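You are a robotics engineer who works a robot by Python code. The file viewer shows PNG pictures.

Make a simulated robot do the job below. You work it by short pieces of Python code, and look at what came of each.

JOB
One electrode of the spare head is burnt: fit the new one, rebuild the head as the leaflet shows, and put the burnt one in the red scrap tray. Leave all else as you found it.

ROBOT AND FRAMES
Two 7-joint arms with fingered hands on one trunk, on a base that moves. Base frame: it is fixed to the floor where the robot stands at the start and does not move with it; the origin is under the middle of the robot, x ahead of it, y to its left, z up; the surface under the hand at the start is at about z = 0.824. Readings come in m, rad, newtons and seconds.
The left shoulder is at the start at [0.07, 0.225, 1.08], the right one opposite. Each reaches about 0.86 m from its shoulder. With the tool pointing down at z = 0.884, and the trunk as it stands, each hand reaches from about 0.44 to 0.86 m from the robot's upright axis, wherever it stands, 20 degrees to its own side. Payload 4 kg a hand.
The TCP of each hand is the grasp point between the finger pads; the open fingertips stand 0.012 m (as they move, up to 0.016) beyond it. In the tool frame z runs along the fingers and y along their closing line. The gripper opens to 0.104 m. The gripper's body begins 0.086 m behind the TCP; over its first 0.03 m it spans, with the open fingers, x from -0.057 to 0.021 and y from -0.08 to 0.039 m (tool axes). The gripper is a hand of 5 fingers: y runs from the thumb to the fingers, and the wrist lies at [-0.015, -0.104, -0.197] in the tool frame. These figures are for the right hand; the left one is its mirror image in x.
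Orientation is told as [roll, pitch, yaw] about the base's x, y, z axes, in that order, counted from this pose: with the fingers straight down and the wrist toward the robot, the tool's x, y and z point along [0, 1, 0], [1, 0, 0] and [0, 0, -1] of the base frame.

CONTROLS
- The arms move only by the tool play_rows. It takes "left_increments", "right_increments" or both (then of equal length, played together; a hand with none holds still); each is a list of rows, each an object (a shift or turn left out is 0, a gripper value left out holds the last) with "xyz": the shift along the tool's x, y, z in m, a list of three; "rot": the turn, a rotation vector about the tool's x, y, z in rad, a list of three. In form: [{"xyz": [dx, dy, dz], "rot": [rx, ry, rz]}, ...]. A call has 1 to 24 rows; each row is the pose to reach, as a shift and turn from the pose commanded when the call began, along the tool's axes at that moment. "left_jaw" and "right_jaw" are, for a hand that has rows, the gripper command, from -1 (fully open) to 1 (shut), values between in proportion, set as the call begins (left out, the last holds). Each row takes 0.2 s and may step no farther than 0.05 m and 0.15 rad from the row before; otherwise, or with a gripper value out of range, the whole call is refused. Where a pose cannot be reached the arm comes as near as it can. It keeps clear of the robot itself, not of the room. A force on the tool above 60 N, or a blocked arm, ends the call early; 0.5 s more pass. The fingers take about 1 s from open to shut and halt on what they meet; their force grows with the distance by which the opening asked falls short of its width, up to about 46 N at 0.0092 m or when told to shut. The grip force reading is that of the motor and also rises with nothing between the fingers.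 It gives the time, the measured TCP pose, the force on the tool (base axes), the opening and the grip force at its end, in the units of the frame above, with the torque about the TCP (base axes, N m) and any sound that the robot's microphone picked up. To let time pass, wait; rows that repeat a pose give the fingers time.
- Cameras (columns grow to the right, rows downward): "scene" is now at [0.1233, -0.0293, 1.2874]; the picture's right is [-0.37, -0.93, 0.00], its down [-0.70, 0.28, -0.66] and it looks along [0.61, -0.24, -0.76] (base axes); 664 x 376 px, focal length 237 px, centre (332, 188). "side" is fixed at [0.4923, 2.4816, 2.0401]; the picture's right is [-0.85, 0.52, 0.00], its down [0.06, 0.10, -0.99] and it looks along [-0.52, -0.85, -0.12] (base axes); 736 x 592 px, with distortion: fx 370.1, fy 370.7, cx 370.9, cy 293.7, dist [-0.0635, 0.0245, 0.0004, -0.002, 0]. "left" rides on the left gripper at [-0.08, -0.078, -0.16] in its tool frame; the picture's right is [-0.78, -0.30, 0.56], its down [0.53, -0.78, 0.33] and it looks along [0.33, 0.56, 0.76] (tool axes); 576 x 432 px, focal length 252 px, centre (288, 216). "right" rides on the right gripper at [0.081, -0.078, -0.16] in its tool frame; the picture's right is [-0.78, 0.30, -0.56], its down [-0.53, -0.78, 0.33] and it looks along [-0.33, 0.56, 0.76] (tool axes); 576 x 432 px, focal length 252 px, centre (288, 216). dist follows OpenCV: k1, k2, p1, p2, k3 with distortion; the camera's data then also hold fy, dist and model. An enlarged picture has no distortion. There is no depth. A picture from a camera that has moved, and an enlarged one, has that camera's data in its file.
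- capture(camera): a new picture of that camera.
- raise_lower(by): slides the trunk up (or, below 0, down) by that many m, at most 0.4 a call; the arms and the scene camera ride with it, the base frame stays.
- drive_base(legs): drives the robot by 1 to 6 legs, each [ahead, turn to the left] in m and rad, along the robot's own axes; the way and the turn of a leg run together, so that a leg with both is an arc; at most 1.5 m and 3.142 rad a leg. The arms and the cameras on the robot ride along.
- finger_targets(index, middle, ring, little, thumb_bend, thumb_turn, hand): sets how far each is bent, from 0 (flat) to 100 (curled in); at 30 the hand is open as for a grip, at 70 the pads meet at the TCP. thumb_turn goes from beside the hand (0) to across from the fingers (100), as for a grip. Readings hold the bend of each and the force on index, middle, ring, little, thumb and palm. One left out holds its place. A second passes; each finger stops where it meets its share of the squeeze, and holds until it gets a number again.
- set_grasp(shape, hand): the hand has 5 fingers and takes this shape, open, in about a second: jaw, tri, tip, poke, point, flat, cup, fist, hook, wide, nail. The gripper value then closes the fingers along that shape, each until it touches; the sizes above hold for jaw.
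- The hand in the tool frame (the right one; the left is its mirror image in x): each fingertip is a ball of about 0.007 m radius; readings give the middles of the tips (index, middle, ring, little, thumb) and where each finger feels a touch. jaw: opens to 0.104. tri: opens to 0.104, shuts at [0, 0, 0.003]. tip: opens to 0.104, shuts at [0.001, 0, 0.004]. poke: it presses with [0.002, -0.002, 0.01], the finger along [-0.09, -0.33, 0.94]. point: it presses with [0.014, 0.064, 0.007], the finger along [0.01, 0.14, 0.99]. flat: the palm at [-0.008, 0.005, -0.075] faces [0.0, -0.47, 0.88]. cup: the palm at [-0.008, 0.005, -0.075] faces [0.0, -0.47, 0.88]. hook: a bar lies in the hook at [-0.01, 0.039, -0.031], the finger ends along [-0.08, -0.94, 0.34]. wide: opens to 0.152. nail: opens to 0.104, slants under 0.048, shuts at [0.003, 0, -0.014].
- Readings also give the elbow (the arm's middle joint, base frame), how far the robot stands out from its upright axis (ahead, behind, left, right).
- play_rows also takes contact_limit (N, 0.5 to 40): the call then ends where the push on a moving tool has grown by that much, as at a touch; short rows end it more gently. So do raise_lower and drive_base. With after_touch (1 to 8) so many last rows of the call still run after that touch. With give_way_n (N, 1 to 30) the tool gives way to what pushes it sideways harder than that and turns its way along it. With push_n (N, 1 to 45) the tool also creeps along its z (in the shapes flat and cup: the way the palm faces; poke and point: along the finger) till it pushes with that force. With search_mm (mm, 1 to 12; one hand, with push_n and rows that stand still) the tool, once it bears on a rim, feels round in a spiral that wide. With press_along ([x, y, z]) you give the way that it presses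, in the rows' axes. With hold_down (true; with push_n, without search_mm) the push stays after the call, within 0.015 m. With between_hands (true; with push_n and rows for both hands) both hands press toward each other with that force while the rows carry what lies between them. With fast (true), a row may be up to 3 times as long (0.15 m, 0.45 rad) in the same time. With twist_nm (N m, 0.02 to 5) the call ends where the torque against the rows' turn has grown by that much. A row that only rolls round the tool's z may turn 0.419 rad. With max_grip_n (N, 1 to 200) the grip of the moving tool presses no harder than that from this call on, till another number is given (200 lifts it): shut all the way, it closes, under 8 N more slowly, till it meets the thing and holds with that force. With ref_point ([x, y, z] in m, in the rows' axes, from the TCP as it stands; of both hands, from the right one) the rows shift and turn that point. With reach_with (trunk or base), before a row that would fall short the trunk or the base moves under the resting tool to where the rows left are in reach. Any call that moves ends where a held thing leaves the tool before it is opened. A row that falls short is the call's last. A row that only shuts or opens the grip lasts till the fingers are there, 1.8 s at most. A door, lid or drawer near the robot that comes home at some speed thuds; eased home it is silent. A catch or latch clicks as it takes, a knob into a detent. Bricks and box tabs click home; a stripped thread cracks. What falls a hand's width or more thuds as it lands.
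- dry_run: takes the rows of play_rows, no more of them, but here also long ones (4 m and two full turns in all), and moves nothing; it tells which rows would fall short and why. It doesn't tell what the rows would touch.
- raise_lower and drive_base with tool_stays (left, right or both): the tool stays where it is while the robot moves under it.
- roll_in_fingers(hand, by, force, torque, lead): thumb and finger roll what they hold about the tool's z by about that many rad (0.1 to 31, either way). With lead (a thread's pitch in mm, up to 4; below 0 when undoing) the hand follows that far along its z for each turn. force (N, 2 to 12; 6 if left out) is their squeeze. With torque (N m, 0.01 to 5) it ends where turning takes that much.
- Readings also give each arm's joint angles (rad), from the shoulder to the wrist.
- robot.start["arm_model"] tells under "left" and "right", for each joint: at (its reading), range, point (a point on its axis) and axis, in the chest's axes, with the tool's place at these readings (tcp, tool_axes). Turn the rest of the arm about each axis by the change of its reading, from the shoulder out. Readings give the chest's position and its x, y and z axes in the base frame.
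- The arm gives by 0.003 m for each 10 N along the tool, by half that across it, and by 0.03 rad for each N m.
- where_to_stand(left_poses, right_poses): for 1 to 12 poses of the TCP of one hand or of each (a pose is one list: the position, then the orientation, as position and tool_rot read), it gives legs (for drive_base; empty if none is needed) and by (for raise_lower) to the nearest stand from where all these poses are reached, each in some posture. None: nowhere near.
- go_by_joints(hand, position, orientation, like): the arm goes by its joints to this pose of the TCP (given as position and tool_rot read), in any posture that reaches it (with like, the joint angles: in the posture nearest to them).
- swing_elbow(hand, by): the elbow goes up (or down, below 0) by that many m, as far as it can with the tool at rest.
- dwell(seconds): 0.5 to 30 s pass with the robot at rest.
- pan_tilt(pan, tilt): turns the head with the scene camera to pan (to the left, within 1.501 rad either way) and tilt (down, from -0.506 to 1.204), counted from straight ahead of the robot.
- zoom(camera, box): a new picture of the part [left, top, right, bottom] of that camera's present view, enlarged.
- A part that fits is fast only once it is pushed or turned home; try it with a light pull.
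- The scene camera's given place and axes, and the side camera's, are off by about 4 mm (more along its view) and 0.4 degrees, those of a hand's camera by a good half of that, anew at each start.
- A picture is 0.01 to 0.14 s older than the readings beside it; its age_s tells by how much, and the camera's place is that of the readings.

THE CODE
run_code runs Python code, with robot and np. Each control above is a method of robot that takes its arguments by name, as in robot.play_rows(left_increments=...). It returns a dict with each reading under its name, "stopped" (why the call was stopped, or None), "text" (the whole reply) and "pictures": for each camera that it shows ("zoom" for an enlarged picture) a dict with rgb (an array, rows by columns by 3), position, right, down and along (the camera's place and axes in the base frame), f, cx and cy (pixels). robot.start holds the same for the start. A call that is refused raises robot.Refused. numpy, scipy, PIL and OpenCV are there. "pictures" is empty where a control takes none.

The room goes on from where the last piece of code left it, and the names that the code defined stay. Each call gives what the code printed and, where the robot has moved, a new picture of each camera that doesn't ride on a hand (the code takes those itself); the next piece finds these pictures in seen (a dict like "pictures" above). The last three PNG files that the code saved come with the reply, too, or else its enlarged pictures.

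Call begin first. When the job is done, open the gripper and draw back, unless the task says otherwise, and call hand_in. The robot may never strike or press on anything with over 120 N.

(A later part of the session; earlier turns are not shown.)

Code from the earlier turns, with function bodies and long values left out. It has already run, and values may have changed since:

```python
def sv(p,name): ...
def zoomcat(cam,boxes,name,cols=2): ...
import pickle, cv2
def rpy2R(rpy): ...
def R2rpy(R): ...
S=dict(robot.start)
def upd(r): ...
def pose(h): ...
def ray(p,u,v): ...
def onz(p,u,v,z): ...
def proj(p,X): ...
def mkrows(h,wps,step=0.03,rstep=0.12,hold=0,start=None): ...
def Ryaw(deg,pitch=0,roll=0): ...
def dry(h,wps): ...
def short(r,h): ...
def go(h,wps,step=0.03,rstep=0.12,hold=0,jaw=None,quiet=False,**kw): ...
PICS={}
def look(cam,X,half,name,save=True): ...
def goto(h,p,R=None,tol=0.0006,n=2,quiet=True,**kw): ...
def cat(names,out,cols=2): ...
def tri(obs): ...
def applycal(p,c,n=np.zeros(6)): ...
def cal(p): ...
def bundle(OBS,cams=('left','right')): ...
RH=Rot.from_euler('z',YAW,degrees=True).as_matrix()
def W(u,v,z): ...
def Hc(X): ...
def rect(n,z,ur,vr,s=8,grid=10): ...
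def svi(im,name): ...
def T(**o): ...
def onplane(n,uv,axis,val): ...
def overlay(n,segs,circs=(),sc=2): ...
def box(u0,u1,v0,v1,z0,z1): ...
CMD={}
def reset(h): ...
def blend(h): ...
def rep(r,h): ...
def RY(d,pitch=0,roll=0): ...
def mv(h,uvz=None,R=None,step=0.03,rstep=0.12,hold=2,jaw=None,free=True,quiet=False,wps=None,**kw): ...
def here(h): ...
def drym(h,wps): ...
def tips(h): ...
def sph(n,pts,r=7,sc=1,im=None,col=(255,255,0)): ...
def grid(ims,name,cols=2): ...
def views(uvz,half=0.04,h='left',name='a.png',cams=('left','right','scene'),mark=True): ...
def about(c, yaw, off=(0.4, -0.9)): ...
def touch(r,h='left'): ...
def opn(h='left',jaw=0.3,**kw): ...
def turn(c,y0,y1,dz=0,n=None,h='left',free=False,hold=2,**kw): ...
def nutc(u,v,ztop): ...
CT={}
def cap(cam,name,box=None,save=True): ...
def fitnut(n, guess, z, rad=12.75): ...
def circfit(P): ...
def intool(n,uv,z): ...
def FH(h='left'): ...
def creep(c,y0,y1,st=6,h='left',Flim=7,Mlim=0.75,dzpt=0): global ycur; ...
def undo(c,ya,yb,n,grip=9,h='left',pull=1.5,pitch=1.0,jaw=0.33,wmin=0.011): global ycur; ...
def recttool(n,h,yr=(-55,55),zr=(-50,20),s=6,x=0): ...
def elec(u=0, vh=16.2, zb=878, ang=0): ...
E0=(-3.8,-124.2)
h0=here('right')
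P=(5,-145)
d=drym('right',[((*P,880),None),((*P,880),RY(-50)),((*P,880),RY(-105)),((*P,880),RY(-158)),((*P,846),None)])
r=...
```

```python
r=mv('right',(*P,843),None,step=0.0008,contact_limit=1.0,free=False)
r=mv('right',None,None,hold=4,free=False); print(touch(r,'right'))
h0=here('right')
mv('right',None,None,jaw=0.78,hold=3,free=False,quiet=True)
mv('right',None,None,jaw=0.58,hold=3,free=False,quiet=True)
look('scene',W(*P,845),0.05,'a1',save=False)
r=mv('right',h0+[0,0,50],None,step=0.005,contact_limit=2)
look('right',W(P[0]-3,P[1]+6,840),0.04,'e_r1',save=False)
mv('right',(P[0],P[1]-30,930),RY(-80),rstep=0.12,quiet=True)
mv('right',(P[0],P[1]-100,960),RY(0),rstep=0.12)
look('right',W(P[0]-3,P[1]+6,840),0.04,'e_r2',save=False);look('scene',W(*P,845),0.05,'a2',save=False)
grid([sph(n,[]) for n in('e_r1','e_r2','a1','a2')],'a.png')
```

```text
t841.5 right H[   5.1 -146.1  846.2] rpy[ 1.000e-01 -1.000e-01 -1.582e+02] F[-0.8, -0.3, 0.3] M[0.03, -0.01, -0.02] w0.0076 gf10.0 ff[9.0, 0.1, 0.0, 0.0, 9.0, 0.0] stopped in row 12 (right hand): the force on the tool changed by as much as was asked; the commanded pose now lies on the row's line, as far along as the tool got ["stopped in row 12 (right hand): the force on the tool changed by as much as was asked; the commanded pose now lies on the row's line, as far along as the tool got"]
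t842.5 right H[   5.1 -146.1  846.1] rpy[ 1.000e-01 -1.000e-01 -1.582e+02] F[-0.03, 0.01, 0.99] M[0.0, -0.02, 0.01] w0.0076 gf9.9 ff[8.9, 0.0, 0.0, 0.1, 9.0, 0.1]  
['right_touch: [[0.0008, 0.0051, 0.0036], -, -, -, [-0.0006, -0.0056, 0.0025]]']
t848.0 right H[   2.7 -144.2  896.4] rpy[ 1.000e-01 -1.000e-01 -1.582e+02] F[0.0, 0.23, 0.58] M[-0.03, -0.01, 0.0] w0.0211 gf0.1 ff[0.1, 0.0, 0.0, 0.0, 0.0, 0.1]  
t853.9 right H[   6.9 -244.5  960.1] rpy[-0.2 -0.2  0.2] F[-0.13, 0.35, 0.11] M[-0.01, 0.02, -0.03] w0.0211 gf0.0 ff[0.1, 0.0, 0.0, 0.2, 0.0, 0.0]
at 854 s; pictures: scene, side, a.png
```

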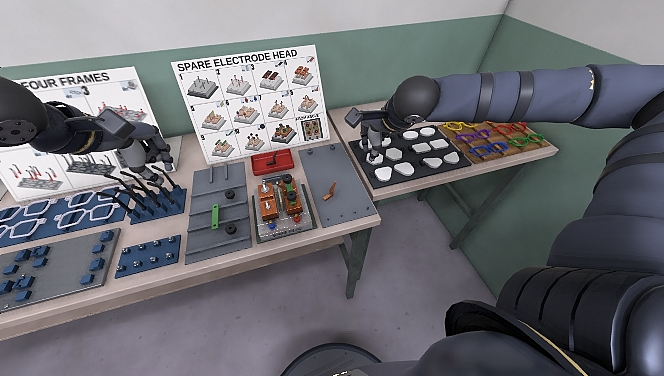

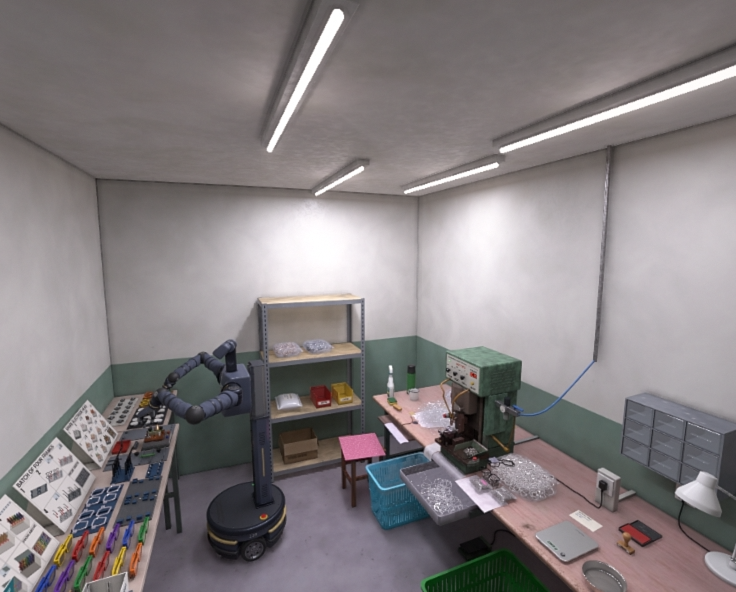

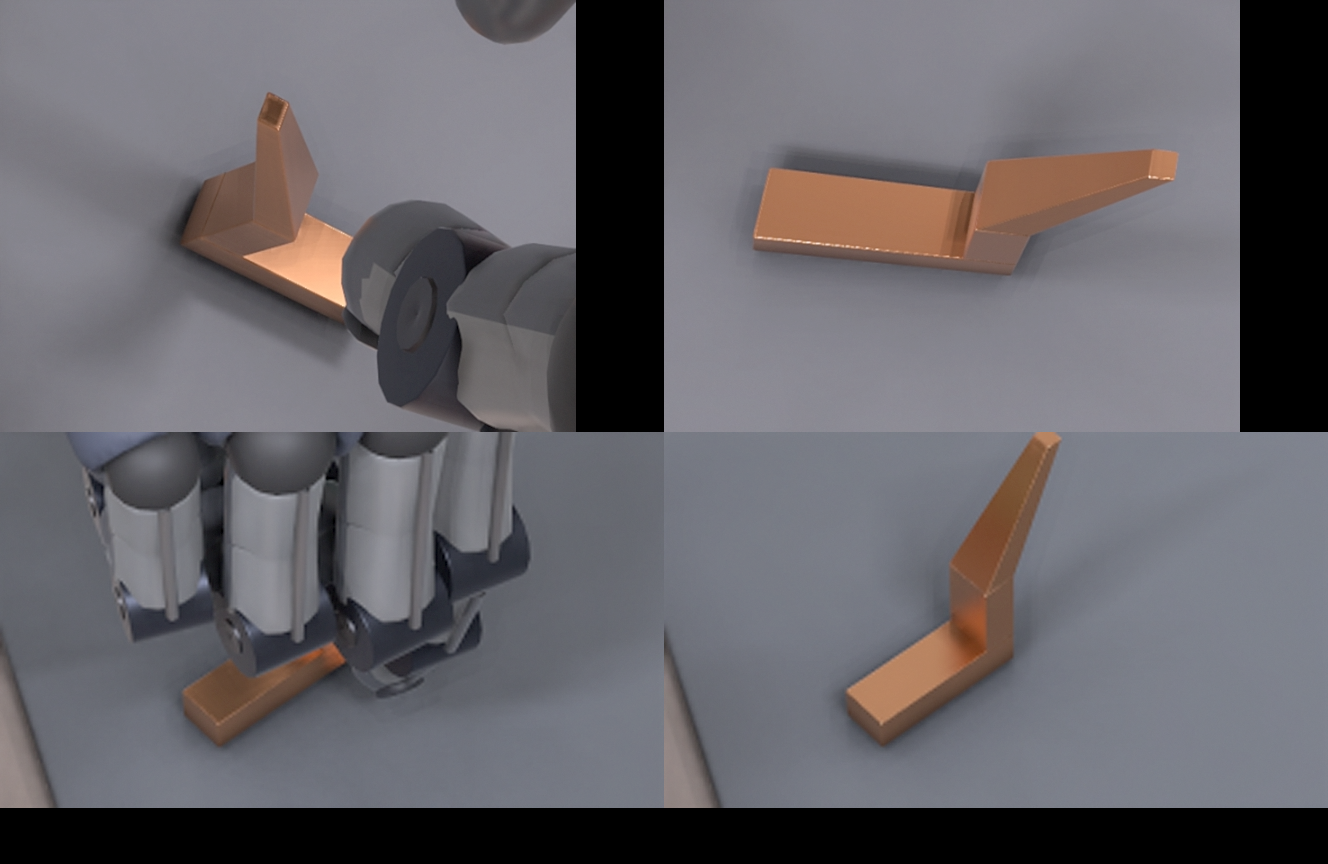

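```python
a=onplane('e_r2',(91,237),2,830.5); b=onplane('e_r2',(301,257),2,830.5); cc=(onplane('e_r2',(311,230),2,846.5)+onplane('e_r2',(325,161),2,846.5))/2
ang=np.degrees(np.arctan2(*(a-b)[[1,0]]))-90; print(a,b,cc,ang)
dirv=np.array([-np.sin(np.radians(ang)),np.cos(np.radians(ang))]); PC=cc[:2]-3.15*dirv; print('post centre',PC)
mv('right',(-20,-400,1030),RY(10),quiet=True)
d=drym('left',[((0,0,1000),RY(0)),((*PC,960),RY(ang)),((*PC,846),None)]); print(d)
if d.startswith('every'):
    mv('left',(0,0,1010),RY(0),jaw=0.62,quiet=True)
    mv('left',(*PC,990),RY(ang),quiet=True)
    mv('left',(*PC,890),None,step=0.015)
    mv('left',(*PC,880),None,step=0.004,contact_limit=1.5)
    look('left',W(*PC,845),0.04,'a1',save=False); look('scene',W(*PC,860),0.08,'a2',save=False)
    hl=PC-3.15*dirv
    grid([overlay('a1',elec(hl[0],hl[1],823.3,ang),(),1),sph('a2',[])],'a.png')
```

```text
[ -11.4 -120.4  830.5] [  -1.3 -142.8  830.5] [   2.9  -140.85  846.5 ] 24.270273259309462
post centre [   4.19478054 -143.72159248]
every row is in reach
t861.6 left H[   3.6 -143.2  888.1] rpy[-0.1 -0.1 24.4] F[0.36, -0.09, 0.19] M[0.0, 0.01, 0.02] w0.0196 gf0.0 ff[0.0, 0.1, 0.0, 0.0, 0.1, 0.0]  
t863.0 left H[   4.2 -143.   878.6] rpy[-0.1 -0.1 24.4] F[0.23, 0.11, 0.13] M[-0.01, -0.01, 0.01] w0.0196 gf0.0 ff[0.0, 0.0, 0.1, 0.0, 0.0, 0.0]
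at 863 s; pictures: scene, side, a.png
```

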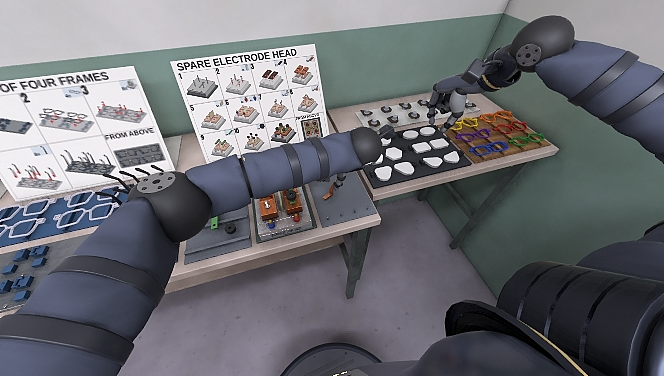

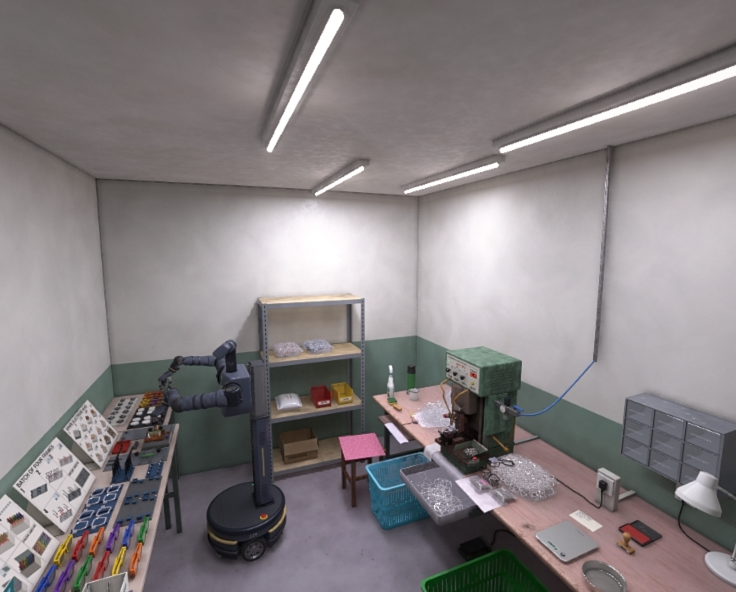

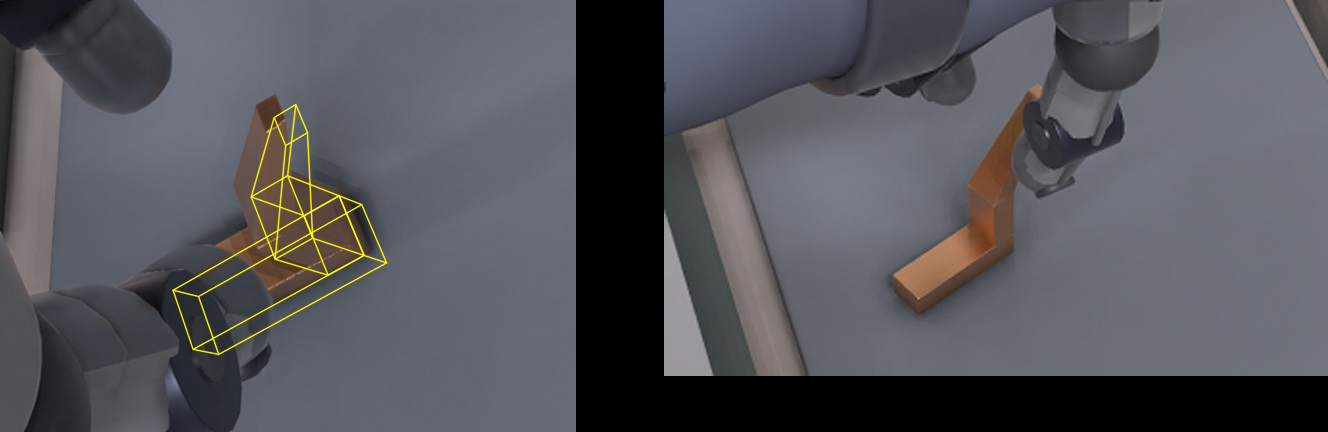

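```python
r=mv('left',(*(PC+[0.3,0.5]),848),None,step=0.0025,contact_limit=1.5)
REFBOX=None
def toolbox(h,Xt,half):
    p=dict(position=CT[h][0],right=CT[h][1][:,0],down=CT[h][1][:,1],along=CT[h][1][:,2],f=252.3,cx=288,cy=216)
    u,v=proj(p,np.array(Xt)/1000); hw=half*p['f']/((np.array(Xt)/1000-p['position'])@p['along']); return [u-hw,v-hw*.75,u+hw,v+hw*.75]
def towin(n,like):
    # re-render picture n (same hand camera) in the window of picture like
    a,b=PICS[n],PICS[like]; s=a['f']/b['f']
    M=np.array([[s,0,a['cx']-s*b['cx']],[0,s,a['cy']-s*b['cy']]])
    im=cv2.warpAffine(np.ascontiguousarray(a['rgb']).astype(np.uint8),M,(576,432),flags=cv2.INTER_CUBIC|cv2.WARP_INVERSE_MAP)
    return (255*(im/255.)**0.65).astype(np.uint8)
cap('left','ne_open',toolbox('left',(3,1,3),0.03),save=False)
A,B=towin('seat_open','ne_open'),towin('ne_open','ne_open')
grid([A,B,cv2.addWeighted(A,.5,B,.5,0)],'a.png')
```

```text
t866.2 left H[   4.6 -143.8  849.8] rpy[-0.1 -0.1 24.4] F[0.1, -0.35, -0.03] M[0.03, 0.02, -0.04] w0.0196 gf0.1 ff[0.0, 0.1, 0.1, 0.0, 0.1, 0.0]
at 866 s; pictures: scene, side, a.png
```

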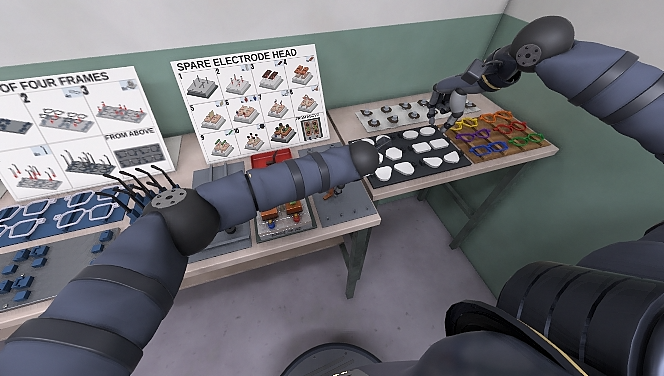

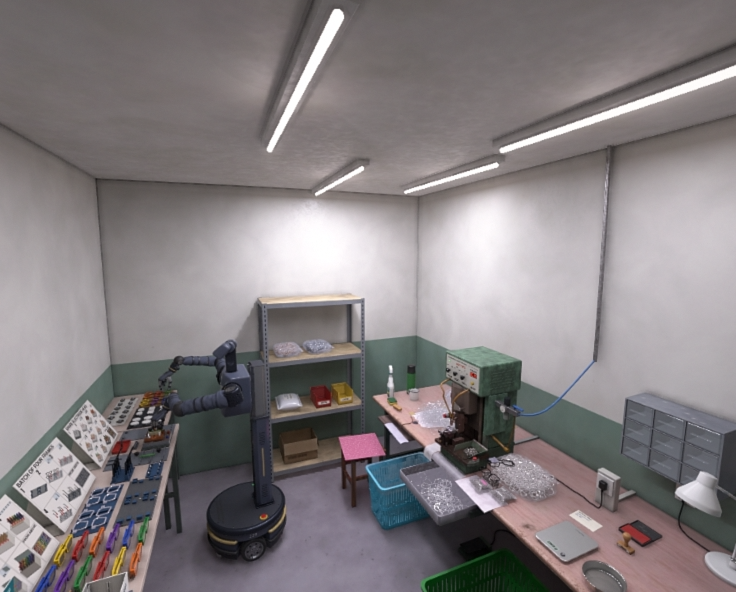

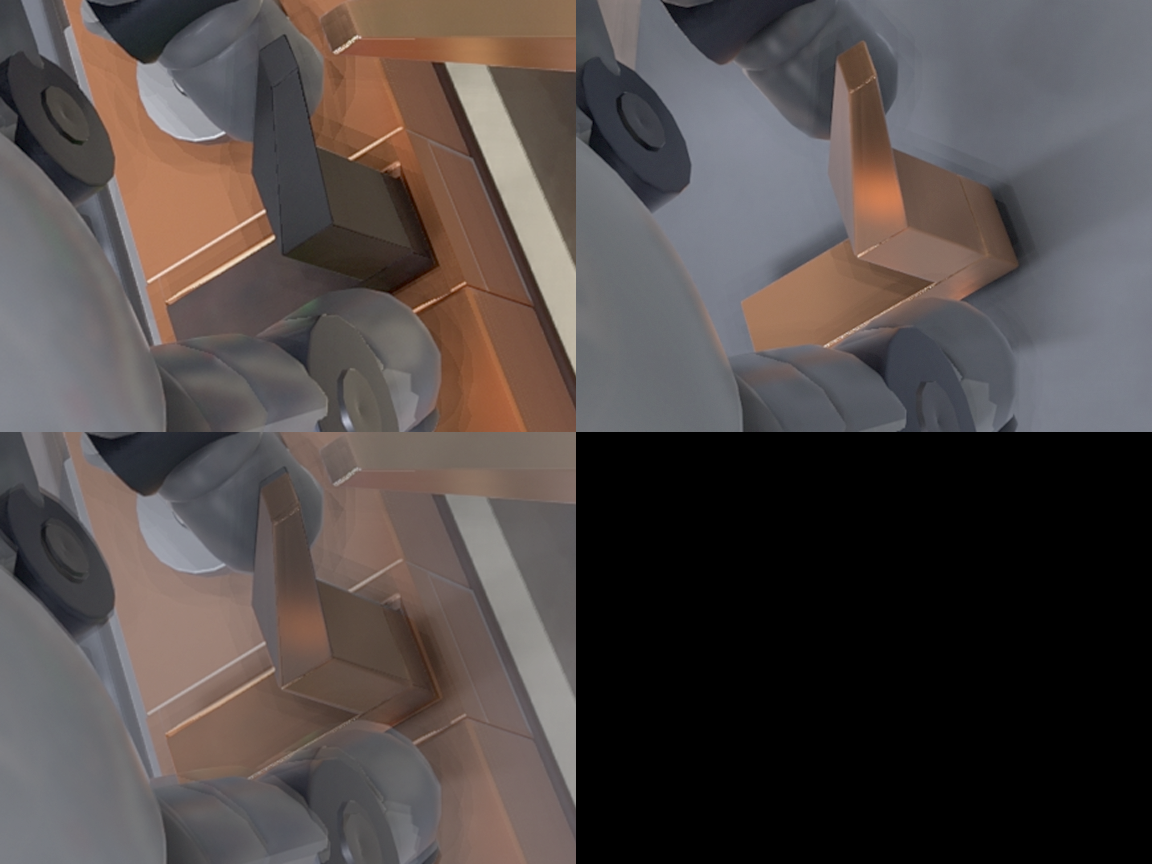

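```python
def dtool(h,d): return RH.T@CMD[h][1]@np.array(d,float)
mv('left',here('left')+dtool('left',(0,0.8,0)),None,quiet=True,free=False)
r=mv('left',None,None,jaw=1,max_grip_n=10,hold=6,free=False); print(touch(r),np.array(S['left_fingertips'])[[0,4]].tolist())
h0=here('left')
r=mv('left',h0+[0,0,15],None,step=0.003); print(touch(r))
mv('left',h0+[0,0,135],None,step=0.015,quiet=True)
mv('left',(1,19.3,975),RY(0),step=0.02,rstep=0.08)
cap('left','ne_held',toolbox('left',(3,1,3),0.03),save=False)
A,B=towin('seat_up','ne_held'),towin('ne_held','ne_held')
grid([A,B,cv2.addWeighted(A,.5,B,.5,0)],'a.png')
print(drym('right',[((-10,-230,960),RY(30,pitch=-30))]))
```

```text
t869.4 left H[   5.2 -142.4  849. ] rpy[-0.1 -0.1 24.4] F[-0.1, -0.2, 0.0] M[0.02, 0.03, 0.01] w0.006 gf9.8 ff[9.6, 0.0, 0.0, 0.0, 9.5, 0.0]  
['left_touch: [[-0.0015, 0.0039, 0.004], -, -, -, [-0.0003, -0.0061, 0.0037]]'] [[-0.0006, 0.0092, 0.0046], [0.0004, -0.0112, 0.0027]]
t871.0 left H[   5.1 -143.3  863.8] rpy[-0.1 -0.1 24.4] F[-0.29, 0.2, -0.11] M[0.01, 0.01, 0.02] w0.006 gf10.0 ff[9.6, 0.1, 0.1, 0.0, 9.5, 0.0]  
['left_touch: [[-0.0012, 0.0042, 0.004], -, -, -, [0.0007, -0.006, 0.0027]]']
t875.7 left H[3.000e-01 2.060e+01 9.753e+02] rpy[ 0.2  0.2 -0.3] F[0.16, 0.37, -0.46] M[-0.03, 0.04, 0.0] w0.005 gf10.0 ff[9.6, 0.1, 0.1, 0.0, 9.5, 0.0]  
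every row is in reach
at 876 s; pictures: scene, side, a.png
```

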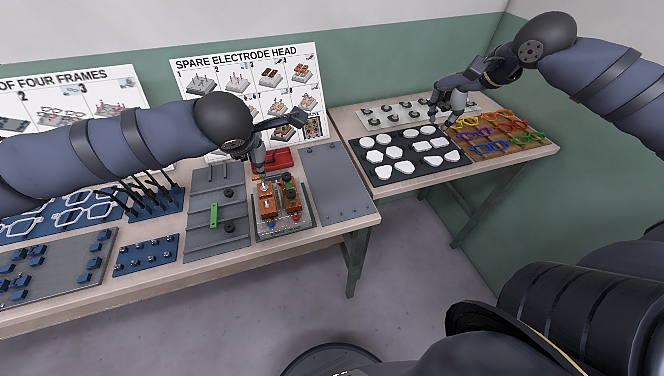

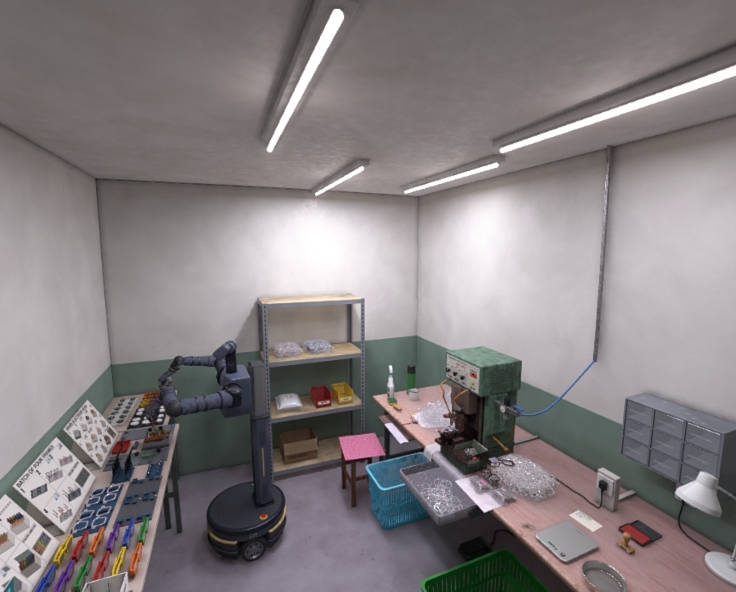

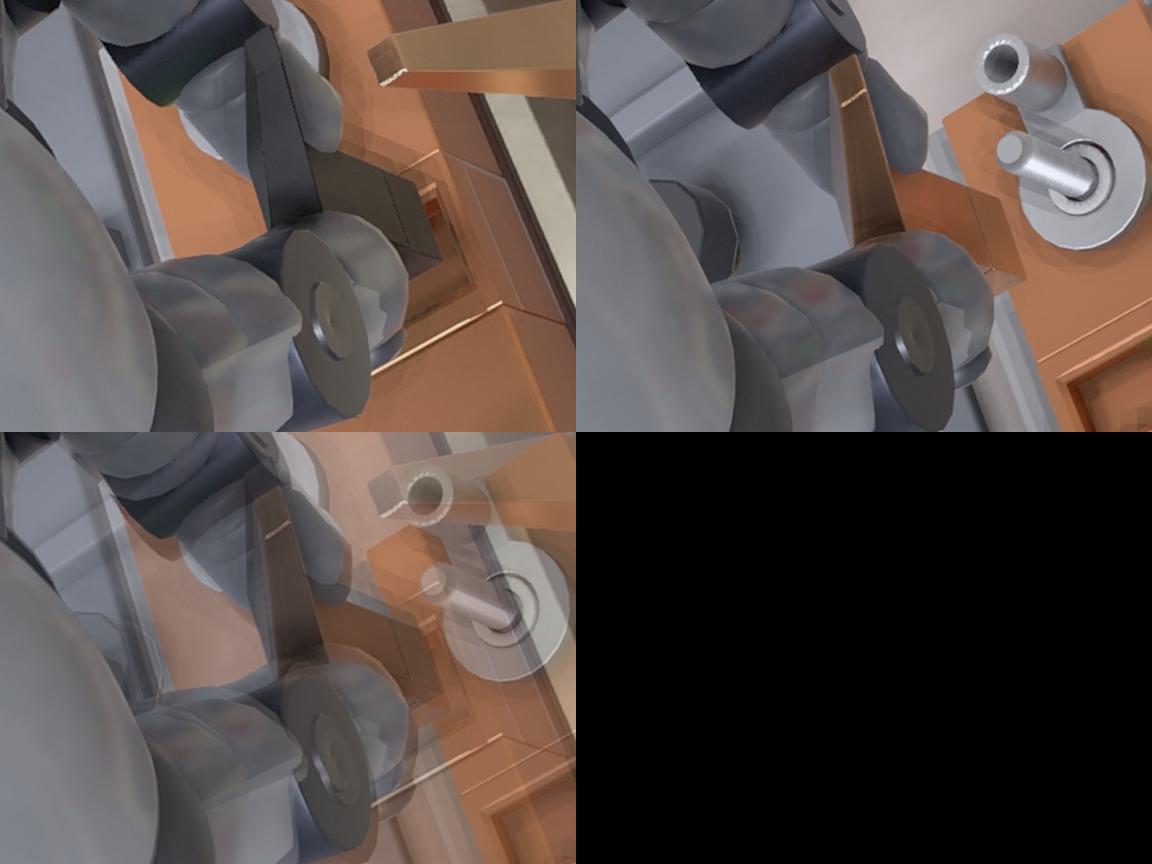

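```python
print((intool('ne_held',(449,277),24)-intool('ne_held',(441,257),24)).round(2),(intool('ne_held',(277,97),-23)-intool('ne_held',(268,68),-23)).round(2))
mv('right',(-10,-240,960),RY(30,pitch=-30),quiet=True)
mv('left',(3.3,19.3,935),None,step=0.008,contact_limit=2,quiet=True)
r=mv('left',(3.3,19.3,916),None,step=0.003,contact_limit=1.5)
if not r['stopped']: r=mv('left',(3.3,19.3,910),None,step=0.002,contact_limit=1.5)
cap('left','ne_up',toolbox('left',(3,1,3),0.03),save=False)
A,B=towin('seat_up','ne_up'),towin('ne_up','ne_up')
look('right',W(0,24,895),0.035,'a1',save=False); look('scene',W(0,28,887),0.04,'a2',save=False)
grid([A,B,sph('a1',[]),sph('a2',[])],'a.png')
```

```text
[-0.02 -2.47  0.  ] [ 0.13 -3.04  0.  ]
t881.6 left H[  5.4  17.9 916.7] rpy[ 0.2  0.  -0.2] F[-0.22, 0.51, -0.34] M[-0.04, 0.01, -0.01] w0.005 gf10.0 ff[9.5, 0.0, 0.0, 0.1, 9.5, 0.0]  
t883.0 left H[  4.1  19.5 910.6] rpy[ 0.2  0.  -0.2] F[0.22, 0.05, -0.14] M[0.0, 0.01, 0.02] w0.005 gf9.4 ff[9.5, 0.1, 0.1, 0.0, 9.6, 0.0]
at 883 s; pictures: scene, side, a.png
```

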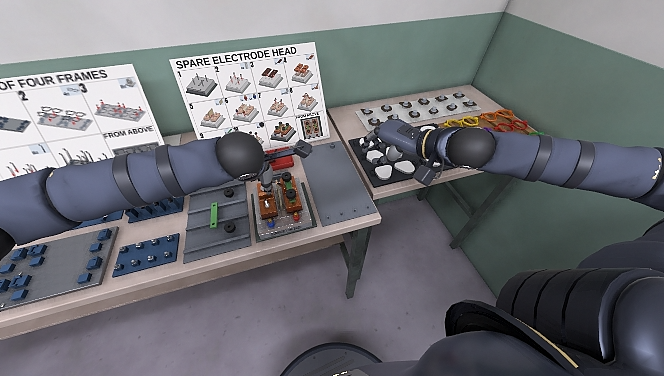

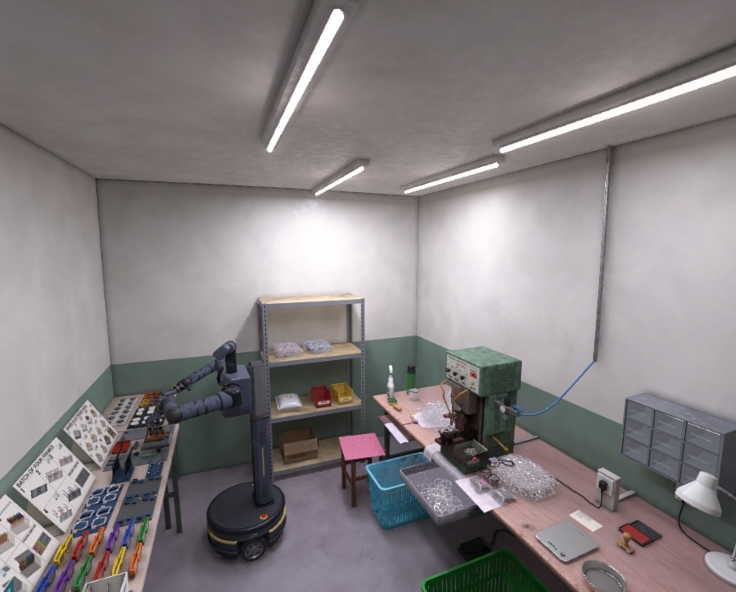

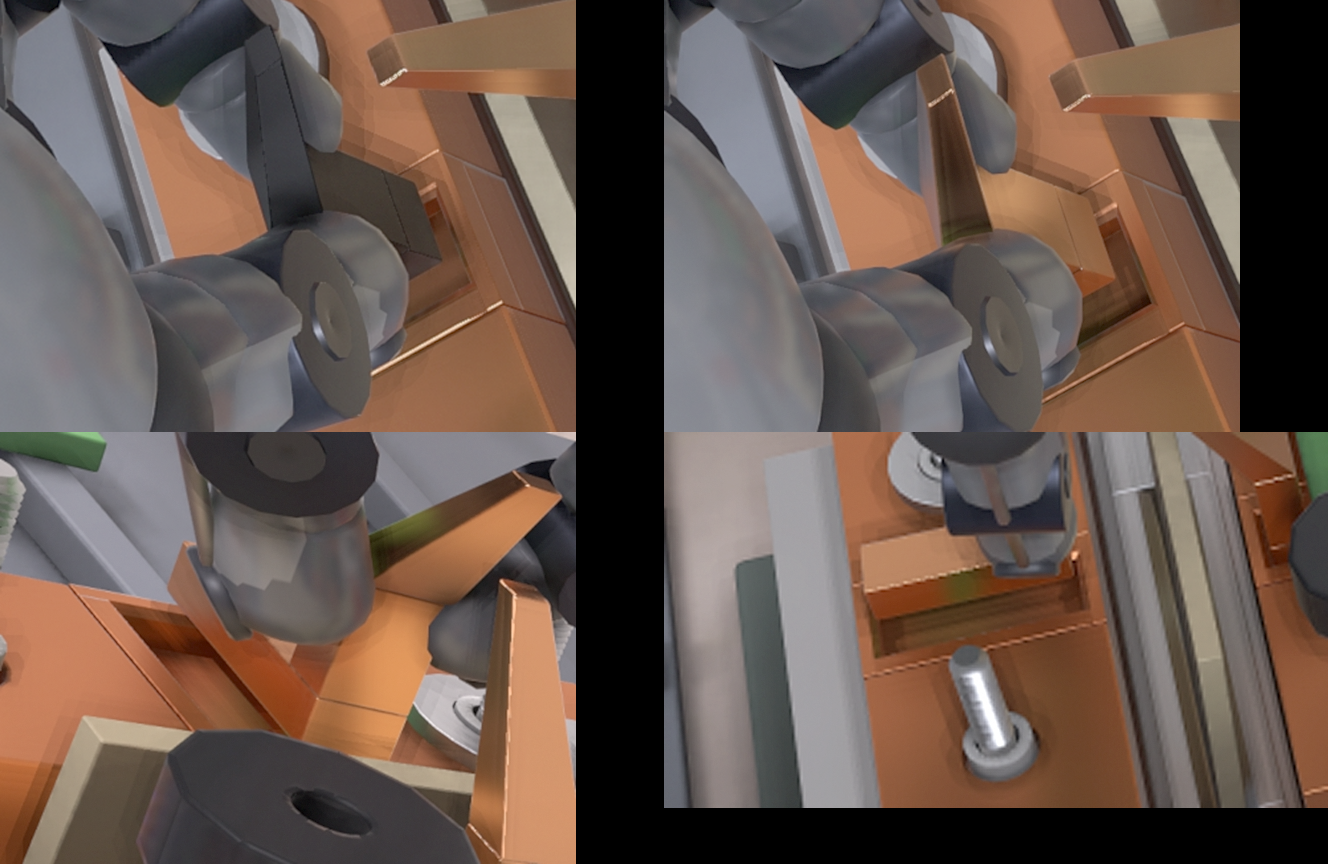

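```python
h0=here('left'); print(h0)
mv('left',h0+[0.1,-0.6,-2],None,step=0.001,free=False,quiet=True)
r=mv('left',h0+[0.1,-0.6,-11],None,step=0.0006,contact_limit=1.5,free=False)
r=mv('left',None,None,hold=4,free=False); print(touch(r))
cap('left','ne_in',toolbox('left',(3,1,3),0.03),save=False)
A,B=towin('seat_grip','ne_in'),towin('ne_in','ne_in')
look('right',W(0,24,895),0.035,'a1',save=False); look('scene',W(0,28,887),0.04,'a2',save=False)
grid([A,B,sph('a1',[]),sph('a2',[])],'a.png')
```

```text
[  3.4  19.3 910.1]
t885.9 left H[  3.2  18.6 907. ] rpy[ 0.2  0.  -0.2] F[-0.2, 0.2, 0.0] M[-0.01, 0.0, 0.01] w0.0051 gf10.0 ff[9.7, 0.0, 0.0, 0.0, 9.7, 0.1] stopped in row 7 (left hand): the force on the tool changed by as much as was asked; the commanded pose now lies on the row's line, as far along as the tool got ["stopped in row 7 (left hand): the force on the tool changed by as much as was asked; the commanded pose now lies on the row's line, as far along as the tool got"]
t887.0 left H[  1.4  18.4 907. ] rpy[ 0.2  0.  -0.2] F[-0.07, 0.18, 0.02] M[0.03, -0.03, 0.03] w0.0051 gf9.7 ff[9.5, 0.1, 0.1, 0.0, 9.5, 0.0]  
['left_touch: [[-0.0008, 0.0057, 0.0033], -, -, -, [0.0, -0.0051, 0.0033]]']
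at 887 s; pictures: scene, side, a.png
```

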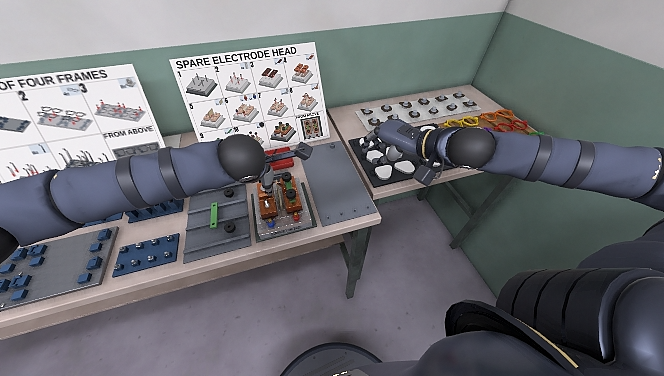

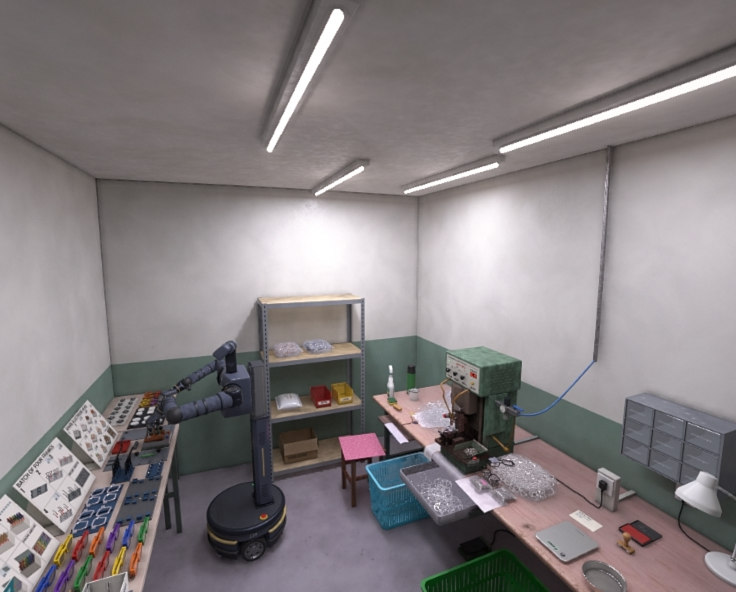

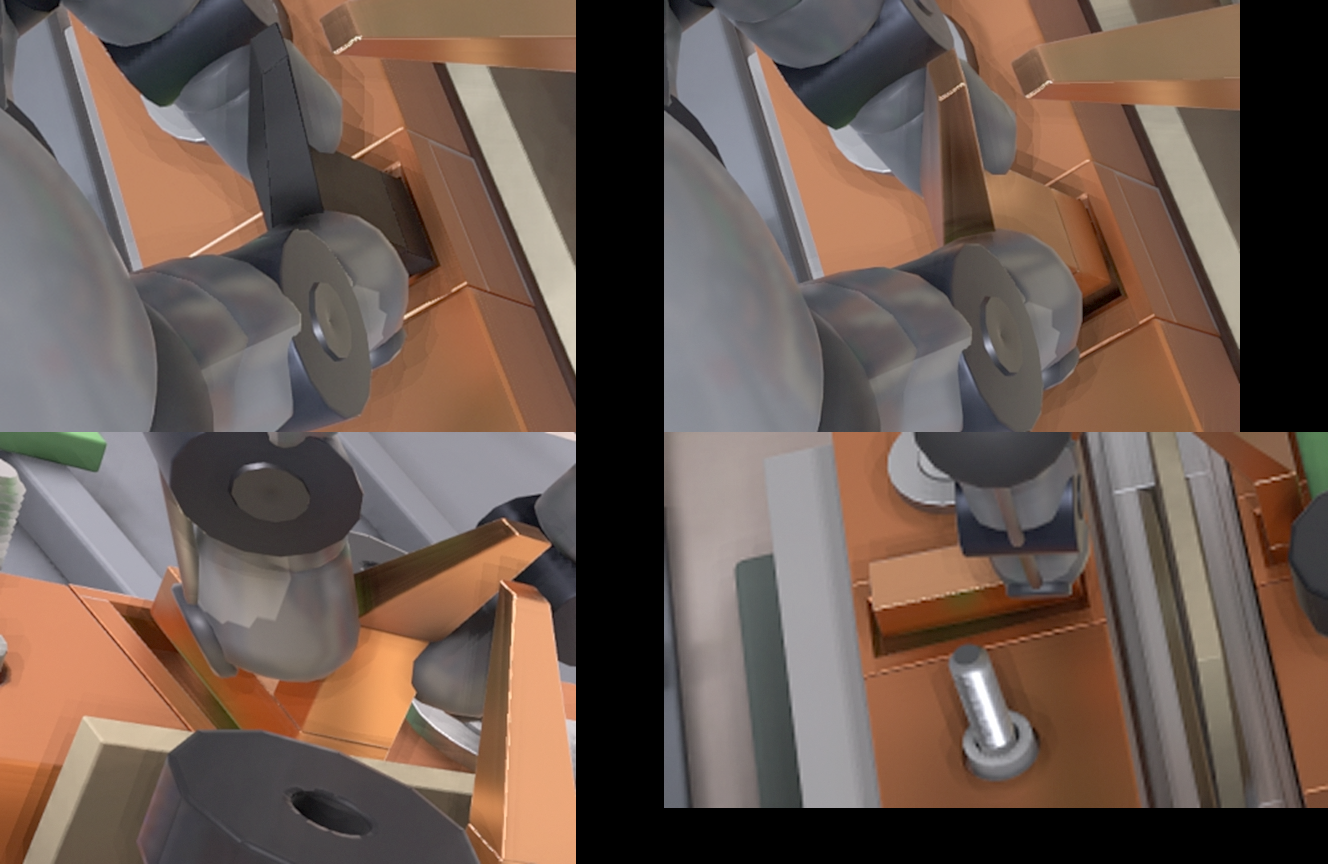

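```python
h0=here('left'); print(h0)
mv('left',h0+[0,0,1],None,free=False,quiet=True)
mv('left',h0+[-1.1,0,1],None,free=False,quiet=True)
r=mv('left',h0+[-1.1,0,-7.5],None,step=0.0005,contact_limit=1.5,free=False)
r=mv('left',None,None,hold=4,free=False); print(touch(r))
cap('left','ne_in',toolbox('left',(3,1,3),0.03),save=False)
A,B=towin('seat_grip','ne_in'),towin('ne_in','ne_in')
look('right',W(0,24,895),0.035,'a1',save=False); look('scene',W(0,28,887),0.04,'a2',save=False)
grid([A,B,sph('a1',[]),sph('a2',[])],'a.png')
```

```text
[  3.2  18.6 907. ]
t891.6 left H[8.000e-01 1.880e+01 9.012e+02] rpy[ 0.2  0.  -0.2] F[-1.0, -0.7, -0.4] M[0.0, -0.02, -0.01] w0.007 gf10.0 ff[9.5, 0.1, 0.1, 0.0, 9.8, 0.0] stopped in row 13 (left hand): the force on the tool changed by as much as was asked; the commanded pose now lies on the row's line, as far along as the tool got ["stopped in row 13 (left hand): the force on the tool changed by as much as was asked; the commanded pose now lies on the row's line, as far along as the tool got"]
t892.7 left H[  1.   18.6 901.1] rpy[ 0.2  0.  -0.2] F[-0.32, 0.24, 0.19] M[0.02, 0.01, 0.01] w0.0072 gf9.7 ff[9.1, 0.0, 0.0, 0.0, 9.2, 0.0]  
['left_touch: [[-0.0007, 0.0057, 0.0035], -, -, -, [-0.0006, -0.0045, 0.0029]]']
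at 893 s; pictures: scene, side, a.png
```

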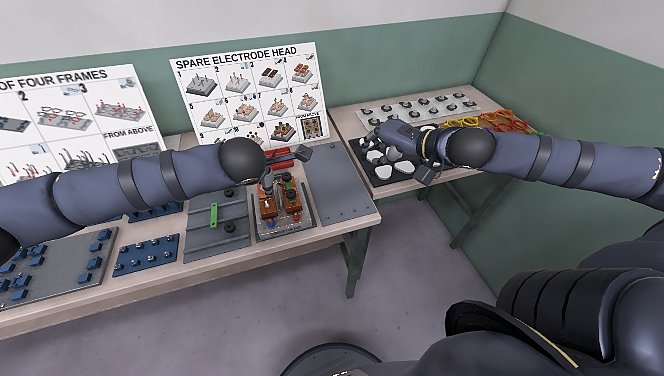

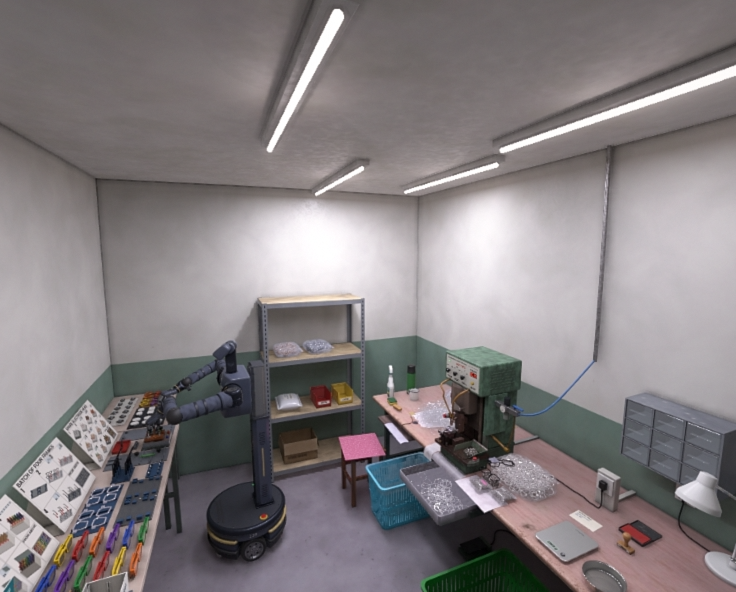

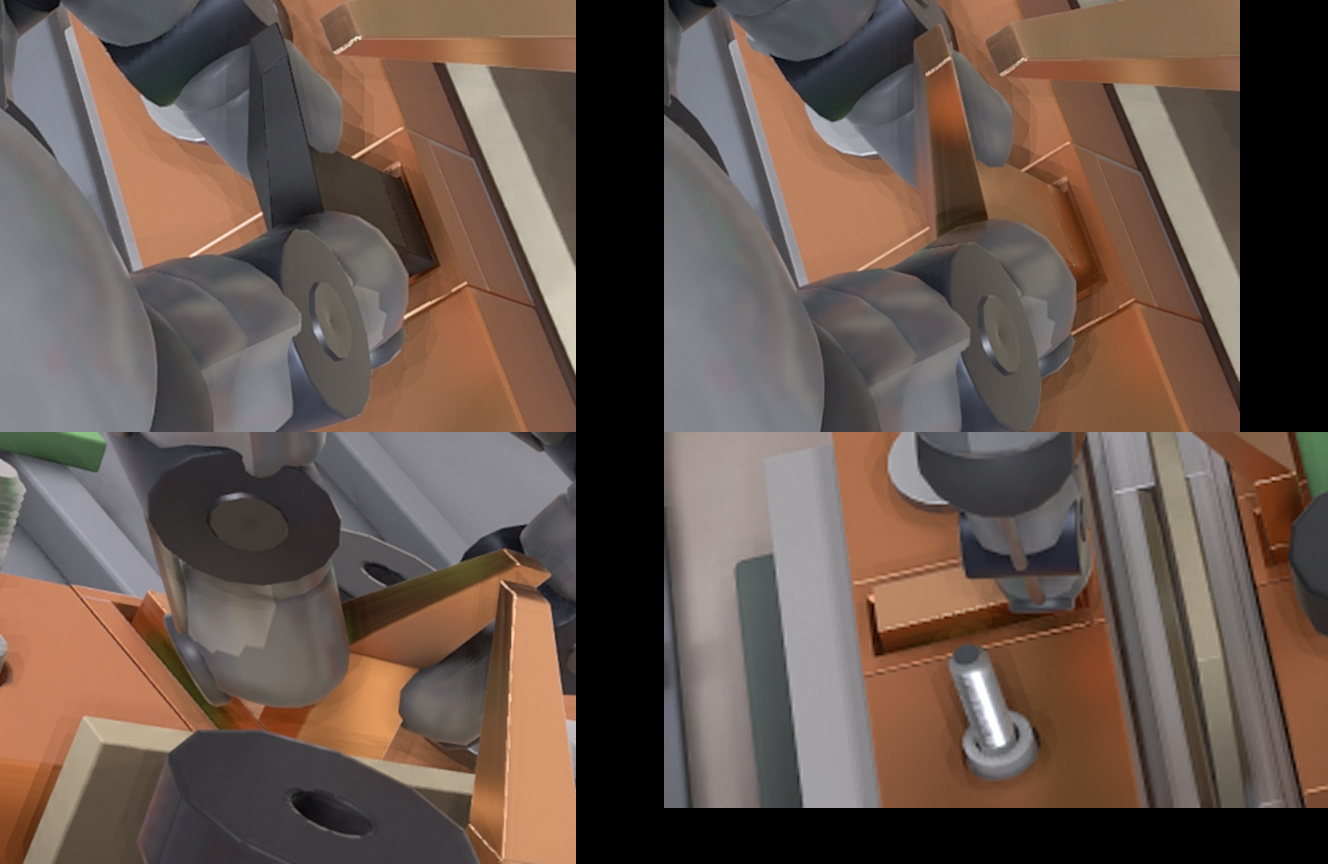

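```python
mv('left',None,None,jaw=0.8,hold=3,free=False,quiet=True)
mv('left',None,None,jaw=0.64,hold=3,free=False)
cap('left','ne_in',toolbox('left',(3,1,3),0.03),save=False)
A,B=towin('seat_open','ne_in'),towin('ne_in','ne_in')
h0=here('left'); r=mv('left',h0+[0,0,45],None,step=0.004,contact_limit=1.5)
look('right',W(0,15,900),0.04,'a1',save=False); look('scene',W(0,0,895),0.065,'a2',save=False)
grid([A,B,sph('a1',[]),sph('a2',[])],'a.png')
```

```text
t895.4 left H[  1.   18.6 901.1] rpy[ 0.2  0.  -0.2] F[-0.04, 0.03, -0.08] M[-0.02, -0.02, -0.01] w0.0178 gf0.1 ff[0.1, 0.0, 0.0, 0.0, 0.1, 0.0]  
t898.4 left H[  1.8  18.8 947.1] rpy[ 0.2  0.  -0.2] F[-0.13, -0.38, 0.13] M[-0.01, 0.01, 0.0] w0.0178 gf0.1 ff[0.0, 0.1, 0.0, 0.0, 0.0, 0.0]
at 898 s; pictures: scene, side, a.png
```

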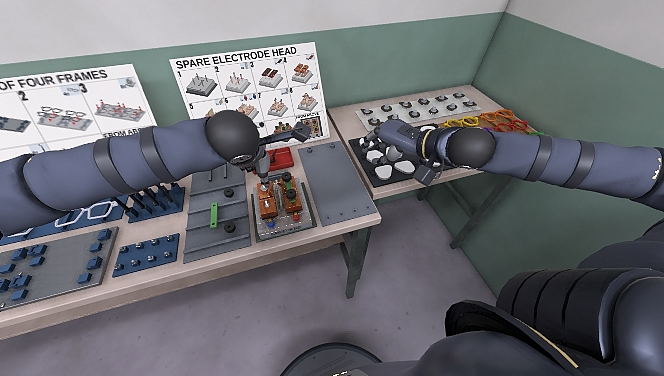

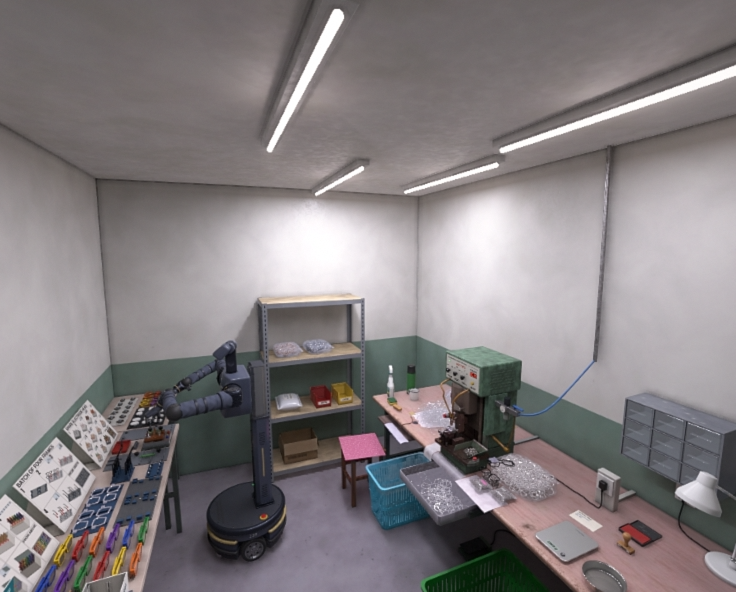

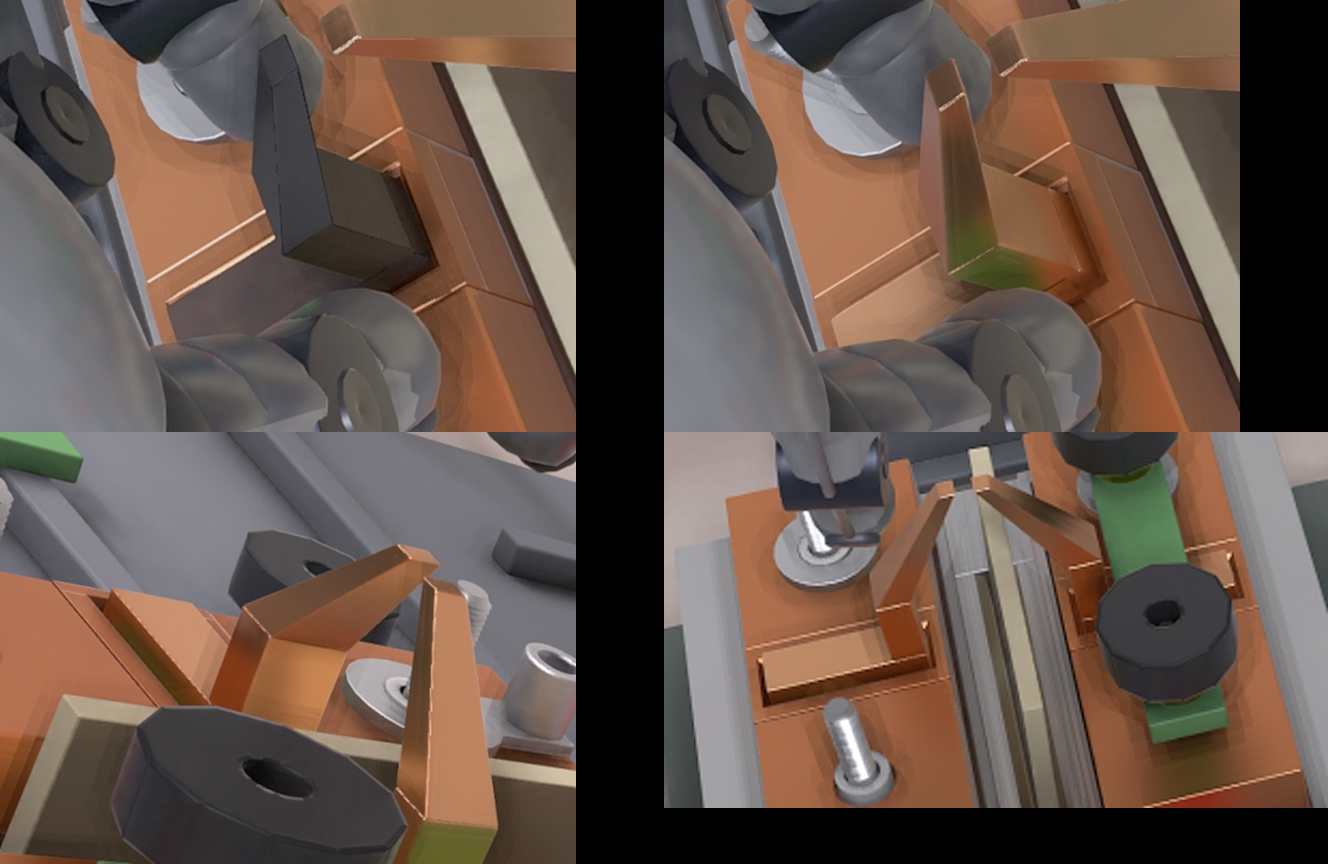

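```python
mv('left',(1,40,975),None,quiet=True)
d=drym('left',[((35.5,172.3,965),RY(-90)),((35.5,172.3,841.5),None),((35.5,172.3,960),None),((17.2,29.7,960),None),((17.2,29.7,894),None)]); print(d)
if d.startswith('every'):
    mv('left',(35.5,172.3,965),RY(-90),jaw=0.56,quiet=True)
    mv('left',(35.5,172.3,885),None,step=0.015,quiet=True)
    mv('left',(35.5,172.3,875),None,step=0.005)
    look('left',W(20,172,836),0.055,'cl1',save=False)
    A,B=towin('clampdown','cl1'),towin('cl1','cl1')
    grid([A,B,rect('cl1',838,(-30,65),(150,195),s=6,grid=5),rect('clampdown',838,(-30,65),(150,195),s=6,grid=5)],'a.png')
    print(here('left'))
```

```text
every row is in reach
t905.2 left H[ 35.6 171.8 876. ] rpy[ -0.1  -0.4 -89.9] F[-0.2, 0.3, -0.29] M[-0.01, 0.01, 0.03] w0.0246 gf0.1 ff[0.0, 0.0, 0.0, 0.1, 0.0, 0.1]  
[ 35.5 172.2 875.2]
at 905 s; pictures: scene, side, a.png
```

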